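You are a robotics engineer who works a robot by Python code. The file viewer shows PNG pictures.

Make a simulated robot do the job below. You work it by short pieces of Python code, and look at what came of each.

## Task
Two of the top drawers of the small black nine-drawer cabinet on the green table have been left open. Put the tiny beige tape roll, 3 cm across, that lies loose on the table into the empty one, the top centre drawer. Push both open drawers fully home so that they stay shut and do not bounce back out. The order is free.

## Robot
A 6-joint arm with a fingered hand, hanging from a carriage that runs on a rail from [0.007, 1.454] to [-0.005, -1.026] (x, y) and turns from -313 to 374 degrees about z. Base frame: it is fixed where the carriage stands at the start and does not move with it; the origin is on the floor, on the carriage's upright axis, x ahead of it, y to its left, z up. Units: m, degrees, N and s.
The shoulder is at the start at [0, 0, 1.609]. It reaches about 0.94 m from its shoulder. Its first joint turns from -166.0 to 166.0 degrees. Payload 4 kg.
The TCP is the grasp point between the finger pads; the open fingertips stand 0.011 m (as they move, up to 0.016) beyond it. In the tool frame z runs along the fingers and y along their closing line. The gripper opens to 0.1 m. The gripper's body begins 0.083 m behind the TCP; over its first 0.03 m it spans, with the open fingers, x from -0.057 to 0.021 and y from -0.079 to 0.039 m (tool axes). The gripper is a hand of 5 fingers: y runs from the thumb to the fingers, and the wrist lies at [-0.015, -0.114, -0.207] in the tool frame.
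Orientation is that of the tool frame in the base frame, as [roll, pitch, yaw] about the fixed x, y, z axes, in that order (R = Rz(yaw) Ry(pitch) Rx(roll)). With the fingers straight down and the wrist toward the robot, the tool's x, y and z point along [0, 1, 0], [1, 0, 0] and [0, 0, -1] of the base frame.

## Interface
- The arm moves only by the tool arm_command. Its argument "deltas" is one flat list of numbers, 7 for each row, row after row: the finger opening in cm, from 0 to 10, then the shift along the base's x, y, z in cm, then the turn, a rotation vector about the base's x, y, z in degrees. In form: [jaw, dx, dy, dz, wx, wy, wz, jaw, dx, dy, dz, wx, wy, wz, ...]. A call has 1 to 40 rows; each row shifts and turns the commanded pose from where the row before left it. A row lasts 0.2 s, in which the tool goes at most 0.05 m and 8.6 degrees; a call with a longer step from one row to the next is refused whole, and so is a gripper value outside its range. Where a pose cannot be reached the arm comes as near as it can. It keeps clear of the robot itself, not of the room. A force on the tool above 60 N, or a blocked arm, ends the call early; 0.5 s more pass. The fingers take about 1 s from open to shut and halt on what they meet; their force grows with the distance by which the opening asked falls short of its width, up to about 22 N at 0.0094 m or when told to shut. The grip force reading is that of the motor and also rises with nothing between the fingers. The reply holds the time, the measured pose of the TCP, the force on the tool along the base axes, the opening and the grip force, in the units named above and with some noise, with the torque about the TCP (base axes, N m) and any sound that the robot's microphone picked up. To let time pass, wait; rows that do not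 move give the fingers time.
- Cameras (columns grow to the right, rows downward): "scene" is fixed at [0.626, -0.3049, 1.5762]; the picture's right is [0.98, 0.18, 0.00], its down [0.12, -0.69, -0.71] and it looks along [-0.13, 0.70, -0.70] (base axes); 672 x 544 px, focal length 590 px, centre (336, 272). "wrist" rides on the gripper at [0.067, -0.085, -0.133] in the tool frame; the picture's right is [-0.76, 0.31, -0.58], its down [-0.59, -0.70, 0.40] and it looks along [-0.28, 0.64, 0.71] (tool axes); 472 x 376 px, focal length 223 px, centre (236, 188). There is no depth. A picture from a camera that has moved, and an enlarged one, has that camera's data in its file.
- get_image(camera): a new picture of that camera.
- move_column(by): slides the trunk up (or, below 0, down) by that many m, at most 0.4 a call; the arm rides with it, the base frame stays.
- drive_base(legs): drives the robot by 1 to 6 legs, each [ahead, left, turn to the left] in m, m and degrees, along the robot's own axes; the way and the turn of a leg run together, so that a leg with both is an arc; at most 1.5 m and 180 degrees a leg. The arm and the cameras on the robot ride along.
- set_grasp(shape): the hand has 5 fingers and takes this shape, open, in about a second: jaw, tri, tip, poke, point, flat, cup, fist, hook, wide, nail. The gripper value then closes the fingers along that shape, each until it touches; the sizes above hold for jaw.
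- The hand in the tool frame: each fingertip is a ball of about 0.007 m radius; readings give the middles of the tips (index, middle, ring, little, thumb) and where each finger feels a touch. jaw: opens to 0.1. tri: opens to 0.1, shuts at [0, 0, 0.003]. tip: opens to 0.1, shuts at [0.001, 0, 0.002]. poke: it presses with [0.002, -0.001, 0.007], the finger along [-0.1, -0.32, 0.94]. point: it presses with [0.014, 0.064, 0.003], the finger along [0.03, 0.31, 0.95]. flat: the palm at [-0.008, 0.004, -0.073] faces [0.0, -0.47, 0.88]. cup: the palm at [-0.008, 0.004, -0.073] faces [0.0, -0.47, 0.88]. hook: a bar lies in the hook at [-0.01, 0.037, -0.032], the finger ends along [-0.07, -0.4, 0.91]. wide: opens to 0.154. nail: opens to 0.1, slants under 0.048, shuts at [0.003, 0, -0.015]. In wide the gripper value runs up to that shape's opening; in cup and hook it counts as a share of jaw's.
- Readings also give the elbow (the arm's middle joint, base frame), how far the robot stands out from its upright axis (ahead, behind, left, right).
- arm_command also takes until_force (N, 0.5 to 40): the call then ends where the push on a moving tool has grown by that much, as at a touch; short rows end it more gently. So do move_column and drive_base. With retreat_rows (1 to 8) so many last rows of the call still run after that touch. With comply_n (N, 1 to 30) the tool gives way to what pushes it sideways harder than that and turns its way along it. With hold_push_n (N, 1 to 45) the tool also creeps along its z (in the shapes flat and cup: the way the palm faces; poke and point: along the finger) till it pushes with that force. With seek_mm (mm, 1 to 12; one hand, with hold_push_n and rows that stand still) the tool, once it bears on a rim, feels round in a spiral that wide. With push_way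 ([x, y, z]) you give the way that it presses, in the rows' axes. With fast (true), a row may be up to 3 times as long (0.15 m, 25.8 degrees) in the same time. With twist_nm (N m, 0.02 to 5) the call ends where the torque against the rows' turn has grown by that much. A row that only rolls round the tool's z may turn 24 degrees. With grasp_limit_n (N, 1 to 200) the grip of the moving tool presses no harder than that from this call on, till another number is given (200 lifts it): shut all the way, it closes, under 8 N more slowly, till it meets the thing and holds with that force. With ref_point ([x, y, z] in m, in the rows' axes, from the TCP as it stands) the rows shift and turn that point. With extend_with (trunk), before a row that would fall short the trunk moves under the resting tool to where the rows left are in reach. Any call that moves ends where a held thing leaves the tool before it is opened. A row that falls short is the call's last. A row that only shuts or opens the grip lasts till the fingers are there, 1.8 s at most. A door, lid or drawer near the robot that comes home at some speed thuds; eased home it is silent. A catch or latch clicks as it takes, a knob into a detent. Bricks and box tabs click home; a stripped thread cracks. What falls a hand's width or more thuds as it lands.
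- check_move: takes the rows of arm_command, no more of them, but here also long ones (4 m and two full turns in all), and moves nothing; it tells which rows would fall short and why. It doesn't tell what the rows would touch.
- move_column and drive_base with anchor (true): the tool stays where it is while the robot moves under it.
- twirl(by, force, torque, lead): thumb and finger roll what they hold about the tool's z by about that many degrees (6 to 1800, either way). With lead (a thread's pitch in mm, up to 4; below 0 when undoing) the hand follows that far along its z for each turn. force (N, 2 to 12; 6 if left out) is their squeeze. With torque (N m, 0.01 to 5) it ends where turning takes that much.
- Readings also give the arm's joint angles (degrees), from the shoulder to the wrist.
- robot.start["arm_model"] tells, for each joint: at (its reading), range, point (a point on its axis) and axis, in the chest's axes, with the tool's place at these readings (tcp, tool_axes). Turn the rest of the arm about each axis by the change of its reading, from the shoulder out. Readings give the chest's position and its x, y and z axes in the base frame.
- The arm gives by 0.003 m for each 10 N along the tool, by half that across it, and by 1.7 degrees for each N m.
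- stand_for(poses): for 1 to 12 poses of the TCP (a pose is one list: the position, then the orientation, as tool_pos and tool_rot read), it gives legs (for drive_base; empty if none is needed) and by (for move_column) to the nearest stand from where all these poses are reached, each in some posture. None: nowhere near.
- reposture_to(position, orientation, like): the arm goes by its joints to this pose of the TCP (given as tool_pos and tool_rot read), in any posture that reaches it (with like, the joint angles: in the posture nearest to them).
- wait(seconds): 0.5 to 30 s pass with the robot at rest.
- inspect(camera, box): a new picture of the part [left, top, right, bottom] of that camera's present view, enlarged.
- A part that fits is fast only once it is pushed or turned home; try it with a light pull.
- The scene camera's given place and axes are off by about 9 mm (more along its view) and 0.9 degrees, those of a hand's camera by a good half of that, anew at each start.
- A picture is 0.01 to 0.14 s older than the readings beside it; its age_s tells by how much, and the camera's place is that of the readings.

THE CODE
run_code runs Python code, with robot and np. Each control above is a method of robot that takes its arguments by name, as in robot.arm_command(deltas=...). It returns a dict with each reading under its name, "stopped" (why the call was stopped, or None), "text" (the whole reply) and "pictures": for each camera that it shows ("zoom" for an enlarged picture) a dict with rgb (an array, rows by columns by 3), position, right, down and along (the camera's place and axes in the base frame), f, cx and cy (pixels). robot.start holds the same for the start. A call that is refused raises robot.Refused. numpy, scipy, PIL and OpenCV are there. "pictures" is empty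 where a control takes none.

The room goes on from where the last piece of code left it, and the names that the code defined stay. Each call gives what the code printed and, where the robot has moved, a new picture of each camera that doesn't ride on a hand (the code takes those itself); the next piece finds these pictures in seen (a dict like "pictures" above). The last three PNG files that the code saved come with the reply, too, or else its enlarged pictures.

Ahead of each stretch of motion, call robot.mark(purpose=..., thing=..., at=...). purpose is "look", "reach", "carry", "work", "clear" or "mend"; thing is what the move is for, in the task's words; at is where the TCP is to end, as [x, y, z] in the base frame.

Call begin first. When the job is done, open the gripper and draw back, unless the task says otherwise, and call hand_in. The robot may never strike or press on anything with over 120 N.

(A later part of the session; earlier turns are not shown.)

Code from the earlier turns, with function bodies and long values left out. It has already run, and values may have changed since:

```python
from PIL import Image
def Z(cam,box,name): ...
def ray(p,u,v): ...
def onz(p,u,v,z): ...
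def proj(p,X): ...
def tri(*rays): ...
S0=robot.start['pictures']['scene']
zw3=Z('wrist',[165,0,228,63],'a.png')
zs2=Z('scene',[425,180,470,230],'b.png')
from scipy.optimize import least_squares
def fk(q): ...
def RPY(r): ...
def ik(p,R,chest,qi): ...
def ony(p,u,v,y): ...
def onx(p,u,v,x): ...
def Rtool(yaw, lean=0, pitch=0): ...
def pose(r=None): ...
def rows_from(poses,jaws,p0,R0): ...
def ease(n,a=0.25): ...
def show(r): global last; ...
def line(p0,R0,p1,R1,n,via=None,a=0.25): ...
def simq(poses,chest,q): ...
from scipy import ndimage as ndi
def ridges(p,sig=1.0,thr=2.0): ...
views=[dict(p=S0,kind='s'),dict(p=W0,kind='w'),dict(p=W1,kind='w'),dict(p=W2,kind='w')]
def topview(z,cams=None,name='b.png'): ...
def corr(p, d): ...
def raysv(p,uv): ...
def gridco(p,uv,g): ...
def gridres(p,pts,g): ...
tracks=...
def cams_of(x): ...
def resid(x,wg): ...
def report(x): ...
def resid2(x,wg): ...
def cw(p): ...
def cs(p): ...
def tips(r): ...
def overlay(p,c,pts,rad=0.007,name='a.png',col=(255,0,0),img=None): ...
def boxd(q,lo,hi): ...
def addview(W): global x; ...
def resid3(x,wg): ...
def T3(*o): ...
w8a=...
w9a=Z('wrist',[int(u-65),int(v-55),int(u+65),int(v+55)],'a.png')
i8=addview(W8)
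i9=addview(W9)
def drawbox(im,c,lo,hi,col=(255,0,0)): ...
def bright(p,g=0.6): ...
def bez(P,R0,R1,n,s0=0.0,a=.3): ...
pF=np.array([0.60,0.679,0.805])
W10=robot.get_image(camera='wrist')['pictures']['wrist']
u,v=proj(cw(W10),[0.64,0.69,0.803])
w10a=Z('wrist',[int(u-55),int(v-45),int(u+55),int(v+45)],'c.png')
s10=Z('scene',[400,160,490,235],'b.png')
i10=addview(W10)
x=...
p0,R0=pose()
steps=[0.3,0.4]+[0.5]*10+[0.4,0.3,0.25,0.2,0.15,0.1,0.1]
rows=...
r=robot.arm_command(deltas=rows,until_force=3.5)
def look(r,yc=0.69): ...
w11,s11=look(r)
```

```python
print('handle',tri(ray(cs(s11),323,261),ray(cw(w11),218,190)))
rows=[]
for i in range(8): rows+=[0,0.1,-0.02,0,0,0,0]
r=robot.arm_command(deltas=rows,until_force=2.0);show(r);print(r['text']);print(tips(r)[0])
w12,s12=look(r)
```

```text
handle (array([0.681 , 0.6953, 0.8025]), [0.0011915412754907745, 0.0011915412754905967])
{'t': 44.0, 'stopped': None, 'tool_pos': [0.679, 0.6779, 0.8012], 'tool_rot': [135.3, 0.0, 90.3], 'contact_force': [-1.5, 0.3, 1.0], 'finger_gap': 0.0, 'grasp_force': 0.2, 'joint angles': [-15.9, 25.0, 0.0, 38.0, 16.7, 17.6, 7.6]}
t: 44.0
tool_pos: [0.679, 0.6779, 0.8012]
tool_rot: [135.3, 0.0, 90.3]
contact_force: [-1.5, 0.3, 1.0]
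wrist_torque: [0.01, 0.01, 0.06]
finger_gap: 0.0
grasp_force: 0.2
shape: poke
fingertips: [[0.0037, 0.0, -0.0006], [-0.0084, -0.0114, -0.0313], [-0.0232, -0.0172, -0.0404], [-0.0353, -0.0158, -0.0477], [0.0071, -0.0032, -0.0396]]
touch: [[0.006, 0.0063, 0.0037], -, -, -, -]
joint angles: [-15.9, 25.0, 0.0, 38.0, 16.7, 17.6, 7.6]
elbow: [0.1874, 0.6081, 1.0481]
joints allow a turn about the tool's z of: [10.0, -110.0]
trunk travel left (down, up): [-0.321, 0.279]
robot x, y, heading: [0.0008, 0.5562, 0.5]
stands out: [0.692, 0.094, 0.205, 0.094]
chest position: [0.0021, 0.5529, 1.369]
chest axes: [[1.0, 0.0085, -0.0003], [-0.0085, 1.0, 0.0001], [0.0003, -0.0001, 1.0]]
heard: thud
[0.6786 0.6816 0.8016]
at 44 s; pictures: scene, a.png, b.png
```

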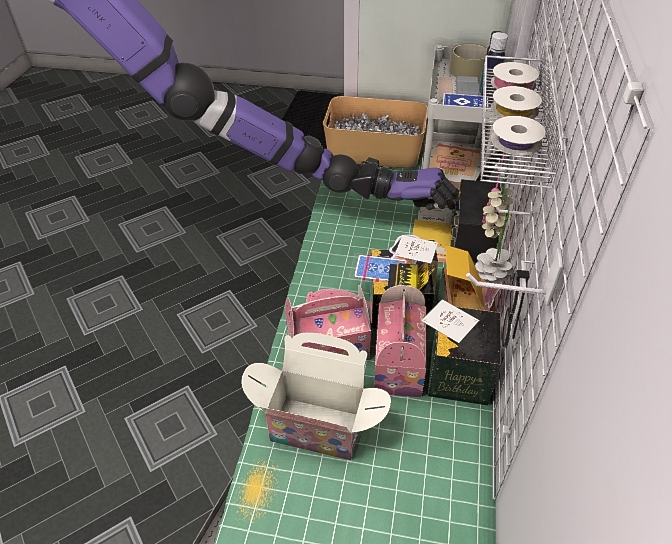

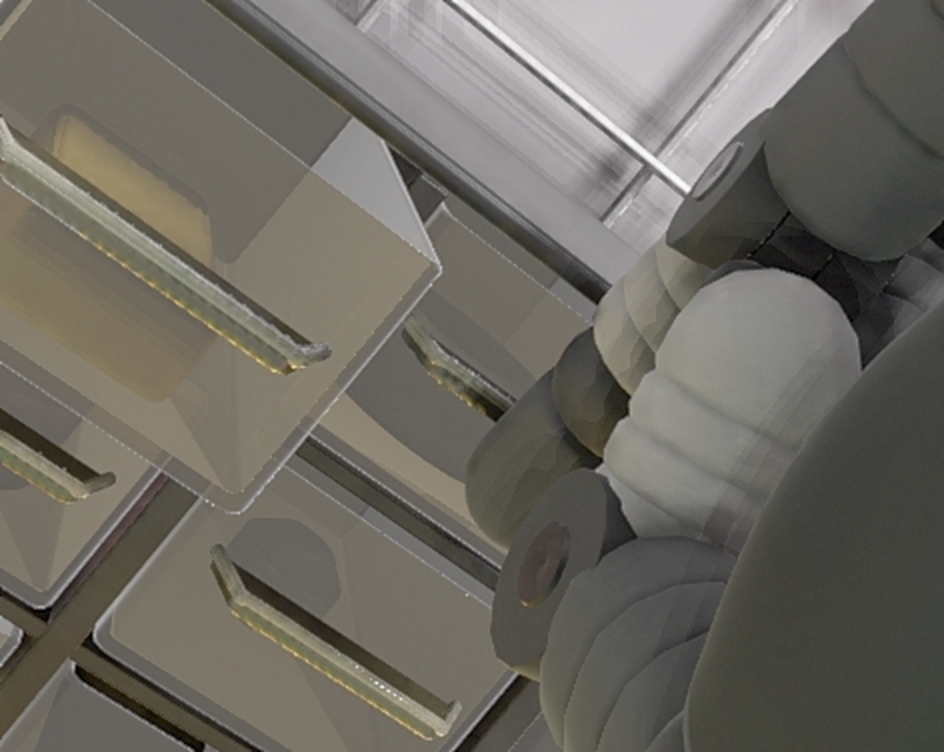

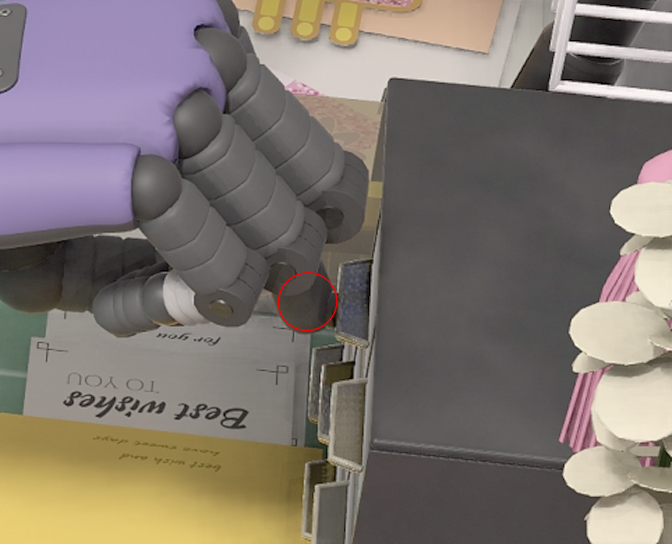

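```python
p0,R0=pose()
pH=np.array([0.632,0.724,0.8015])
robot.mark(purpose='reach',thing='top left open drawer',at=pH.tolist())
poses=bez([p0,[0.635,0.678,0.8015],[0.615,0.705,0.8015],pH],R0,R0,8,a=.35)
for p,_ in poses: print(p.round(3),round(np.linalg.norm(p[:2]+[0,0.0037]-[0.649,0.713]),3))
r=robot.arm_command(deltas=rows_from(poses,[0]*8,p0,R0));show(r);print(tips(r)[0])
w13,s13=look(r,0.72)
```

```text
[0.673 0.678 0.801] 0.039
[0.66  0.68  0.801] 0.032
[0.645 0.685 0.801] 0.025
[0.633 0.694 0.801] 0.023
[0.627 0.704 0.801] 0.023
[0.627 0.715 0.801] 0.023
[0.63  0.721 0.801] 0.023
[0.632 0.724 0.802] 0.022
{'t': 46.1, 'stopped': None, 'tool_pos': [0.6316, 0.7235, 0.8018], 'tool_rot': [135.3, 0.0, 90.3], 'contact_force': [0.1, -1.3, 0.3], 'finger_gap': 0.0, 'grasp_force': 0.0, 'joint angles': [-25.0, 18.1, 0.0, 49.0, 25.6, 12.4, 9.8]}
[0.6332 0.727  0.8037]
at 46 s; pictures: scene, a.png, b.png
```

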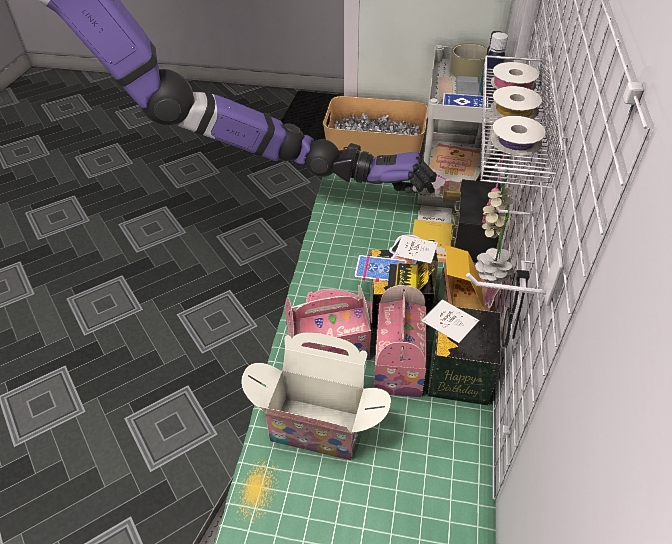

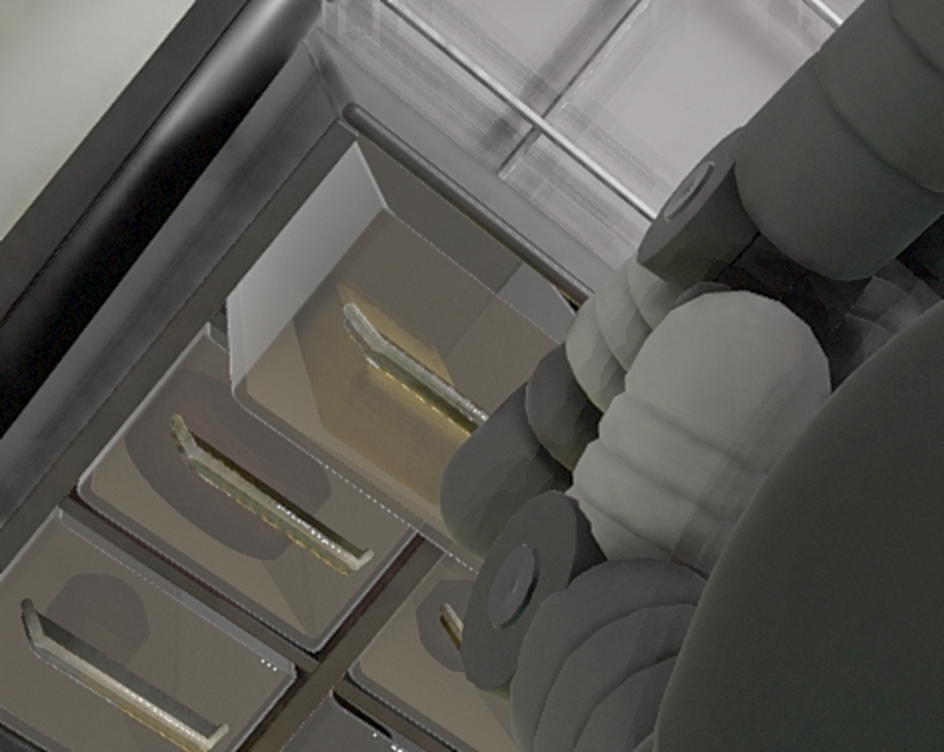

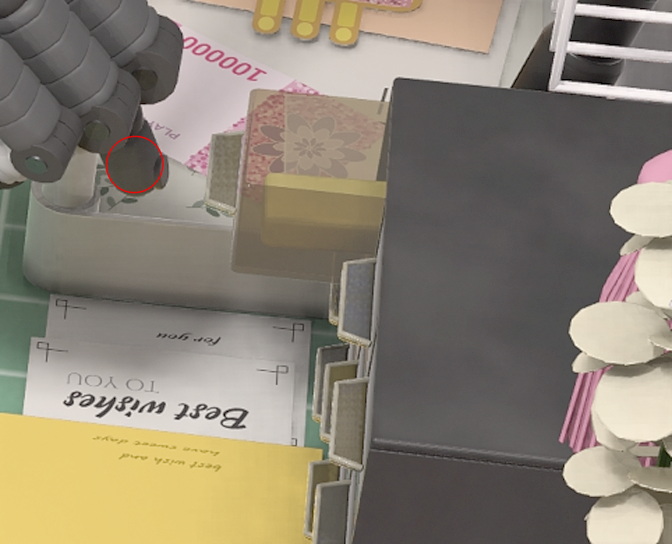

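```python
c=cs(s13)
hs=[onz(c,u,v,0.803) for u,v in ((333,461),(337,383),(340,338),(346,263),(207,203),(213,136))]
print(np.array(hs));print(onz(c,394,78,0.818),onz(c,372,440,0.818))
k=np.polyfit([h[1] for h in hs[:4]],[h[0] for h in hs[:4]],1);xh=np.polyval(k,0.7275);print('home',xh)
p0,R0=pose()
xt=xh-0.007+0.0005   # TCP x: at the centre drawer the tip's middle was level with the TCP under load
robot.mark(purpose='work',thing='top left open drawer',at=[float(xt),0.724,0.8015])
tail=[0.4,0.3,0.2,0.15,0.1,0.1,0.08,0.07]
D=(xt-p0[0])*100-sum(tail);n=int(np.ceil(D/0.5))
rows=[]
for s in [D/n]*n+tail: rows+=[0,s,0,0,0,0,0]
r=robot.arm_command(deltas=rows,until_force=2.5);show(r);print(r['text']);print(tips(r)[0])
w14,s14=look(r,0.72)
```

```text
[[0.6871 0.6206 0.803 ]
 [0.6868 0.6497 0.803 ]
 [0.6868 0.6671 0.803 ]
 [0.687  0.6968 0.803 ]
 [0.652  0.7152 0.803 ]
 [0.6519 0.7433 0.803 ]]
[0.6946 0.7548 0.818 ] [0.6944 0.6115 0.818 ]
home 0.6868954821390149
{'t': 49.9, 'stopped': "stopped in row 15: the force on the tool changed by as much as was asked; the commanded pose now lies on the row's line, as far along as the tool got", 'tool_pos': [0.6804, 0.7236, 0.8011], 'tool_rot': [135.4, 0.0, 90.3], 'contact_force': [-2.1, -0.1, 0.2], 'finger_gap': 0.0, 'grasp_force': 0.1, 'joint angles': [-22.3, 31.3, 0.0, 26.4, 24.0, 21.4, 12.7]}
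t: 49.9
tool_pos: [0.6804, 0.7236, 0.8011]
tool_rot: [135.4, 0.0, 90.3]
contact_force: [-2.1, -0.1, 0.2]
wrist_torque: [0.01, 0.01, -0.02]
finger_gap: 0.0
grasp_force: 0.1
shape: poke
fingertips: [[0.0028, 0.0004, -0.0005], [-0.0084, -0.0114, -0.0313], [-0.0232, -0.0172, -0.0404], [-0.0353, -0.0158, -0.0477], [0.0071, -0.0032, -0.0396]]
touch: [[0.0061, 0.0056, 0.0041], -, -, -, -]
joint angles: [-22.3, 31.3, 0.0, 26.4, 24.0, 21.4, 12.7]
elbow: [0.2104, 0.6411, 1.0704]
joints allow a turn about the tool's z of: [0.0, -110.0]
trunk travel left (down, up): [-0.322, 0.278]
robot x, y, heading: [0.0008, 0.5562, 0.5]
stands out: [0.693, 0.096, 0.251, 0.094]
chest position: [0.002, 0.5528, 1.3689]
chest axes: [[1.0, 0.0085, -0.0004], [-0.0085, 1.0, 0.0], [0.0004, 0.0, 1.0]]
stopped in row 15: the force on the tool changed by as much as was asked; the commanded pose now lies on the row's line, as far along as the tool got
[0.6803 0.7264 0.8017]
at 50 s; pictures: scene, a.png, b.png
```

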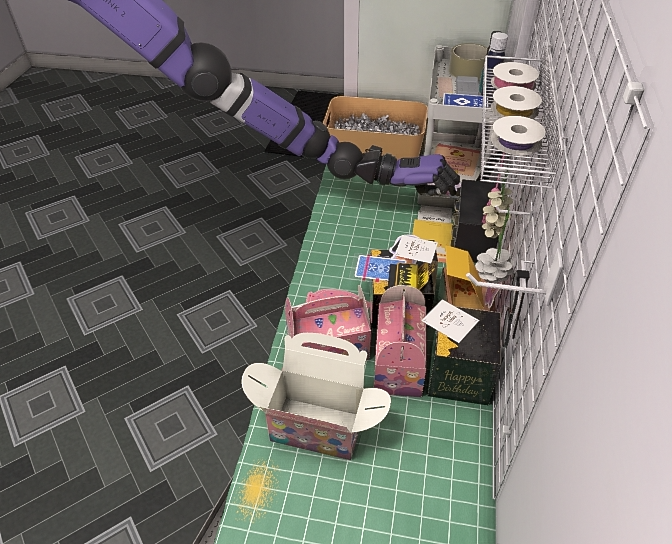

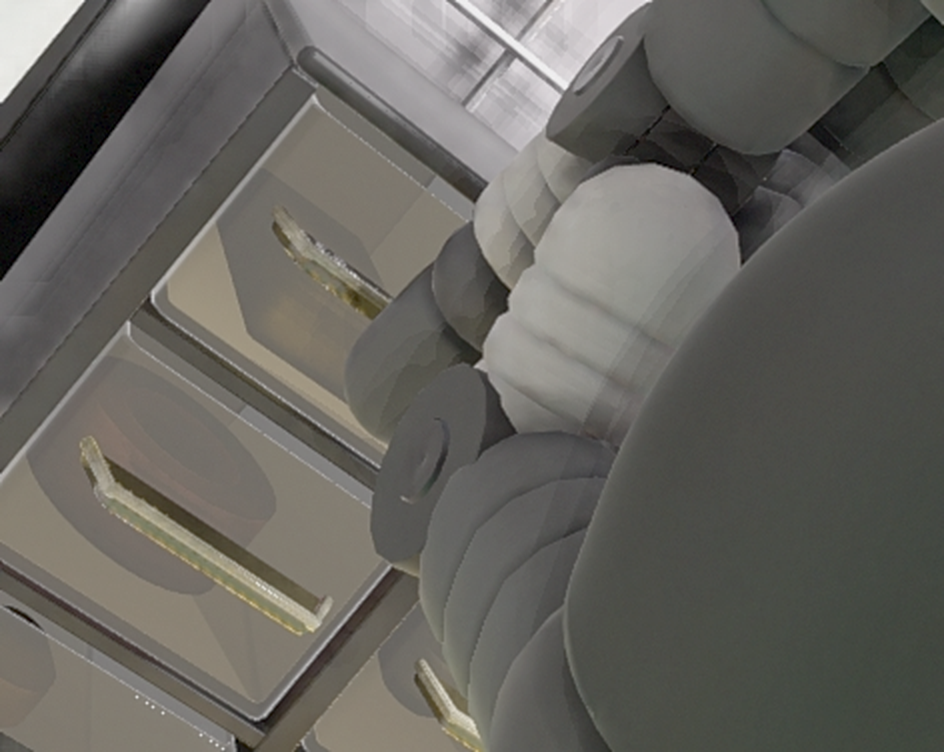

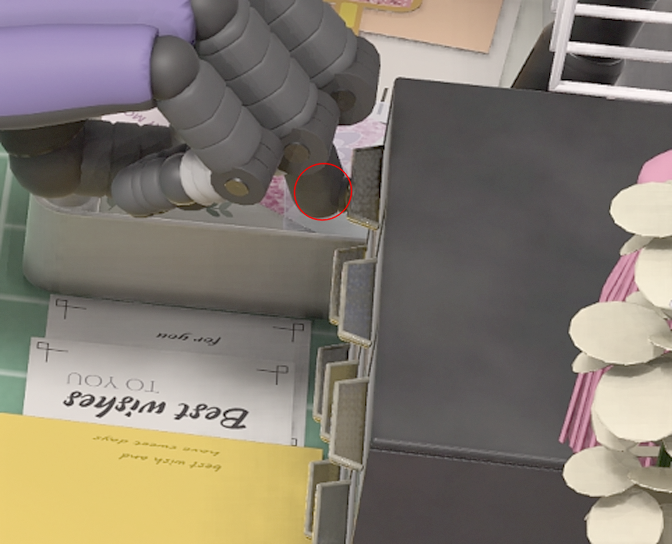

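```python
p0,R0=pose()
pI=np.array([0.52,0.70,0.89])
robot.mark(purpose='clear',thing='cabinet drawers',at=pI.tolist())
poses=bez([p0,[0.60,0.7236,0.8011],[0.55,0.71,0.84],pI],R0,R0,9,a=.35)
r=robot.arm_command(deltas=rows_from(poses,[0]*9,p0,R0));show(r)
r=robot.set_grasp(shape='jaw');show(r)
r=robot.wait(seconds=2);show(r);print(r.get('heard'))
s15=Z('scene',[425,170,485,235],'b.png');Image.fromarray(bright(s15)).save('b.png')
W=robot.get_image(camera='wrist')['pictures']['wrist'];u,v=proj(cw(W),[0.69,0.68,0.78])
w15=Z('wrist',[int(u-55),int(v-45),int(u+55),int(v+45)],'a.png');Image.fromarray(bright(w15)).resize((944,752),Image.LANCZOS).save('a.png')
S9=robot.get_image(camera='scene')['pictures']['scene']
d=np.abs(ndi.gaussian_filter(S9['rgb'].astype(float),(1,1,0))-ndi.gaussian_filter(S0['rgb'].astype(float),(1,1,0))).max(2)
Image.fromarray(np.clip(d*4,0,255).astype(np.uint8)).save('c.png')
```

```text
{'t': 52.2, 'stopped': None, 'tool_pos': [0.5204, 0.7002, 0.8917], 'tool_rot': [135.0, 0.0, 90.2], 'contact_force': [0.2, -0.8, 0.9], 'finger_gap': 0.0, 'grasp_force': 0.1, 'joint angles': [-31.2, -5.6, 0.0, 95.4, 31.4, -7.8, 0.2]}
{'t': 53.1, 'stopped': None, 'tool_pos': [0.5207, 0.7003, 0.8916], 'tool_rot': [135.0, 0.0, 90.2], 'contact_force': [0.8, 0.7, 0.1], 'finger_gap': 0.0956, 'grasp_force': 0.2, 'joint angles': [-31.1, -5.6, 0.0, 95.3, 31.3, -7.7, 0.2]}
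{'t': 55.1, 'stopped': None, 'tool_pos': [0.5206, 0.7003, 0.8916], 'tool_rot': [134.9, -0.1, 90.3], 'contact_force': [0.7, 0.2, 0.2], 'finger_gap': 0.0984, 'grasp_force': 0.1, 'joint angles': [-31.2, -5.6, 0.0, 95.3, 31.4, -7.7, 0.2]}
None
at 55 s; pictures: scene, b.png, a.png, c.png
```

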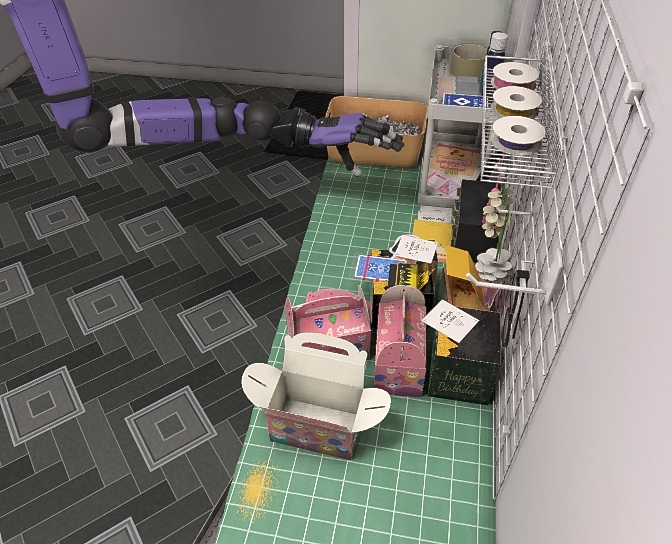

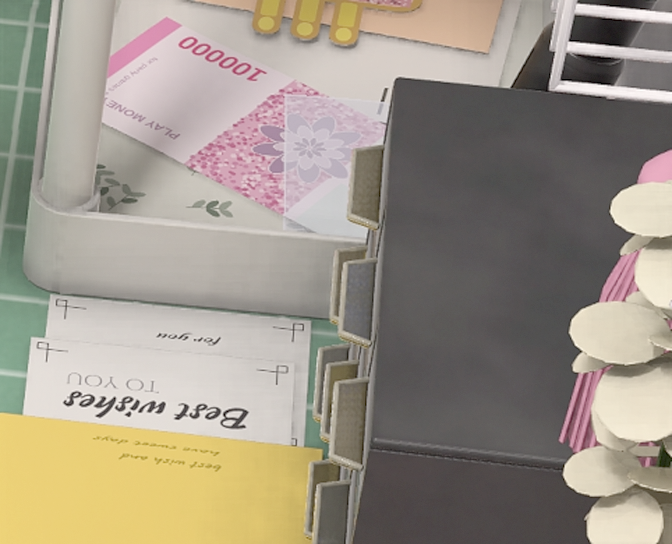

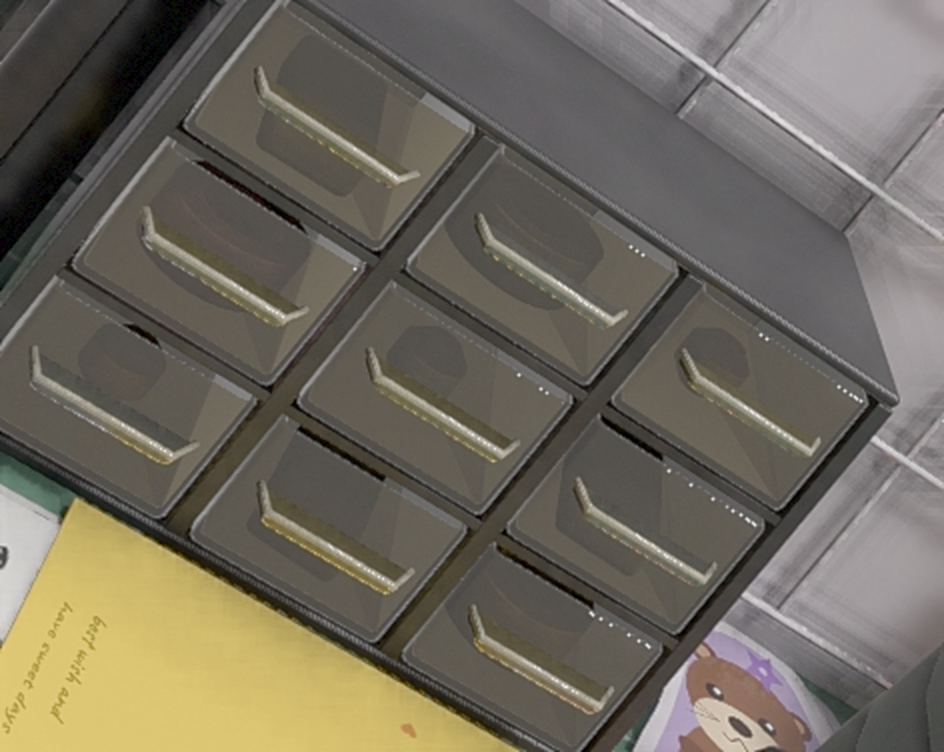

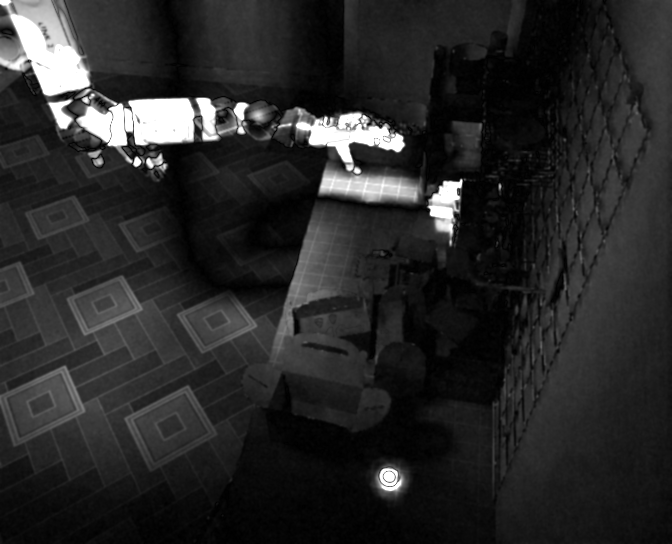

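```python
for n,a,b in (('left',(355,150),(265,97)),('centre',(346,263),(488,245)),('right (never opened)',(337,383),(692,381))):
    print(n,tri(ray(cs(s15),*a),ray(cw(w15),b[0]/2,b[1]/2)))
```

```text
left (array([0.6871, 0.7415, 0.8038]), [0.0005546004603259976, 0.0005546004603259349])
centre (array([0.6867, 0.695 , 0.8037]), [0.0005597063847063989, 0.0005597063847061408])
right (never opened) (array([0.6866, 0.6488, 0.8033]), [0.00043038314084138673, 0.0004303831408411874])
at 55 s; pictures: none, as the robot has not moved
```

Request:
hand_in()

```text
Handed in.
```

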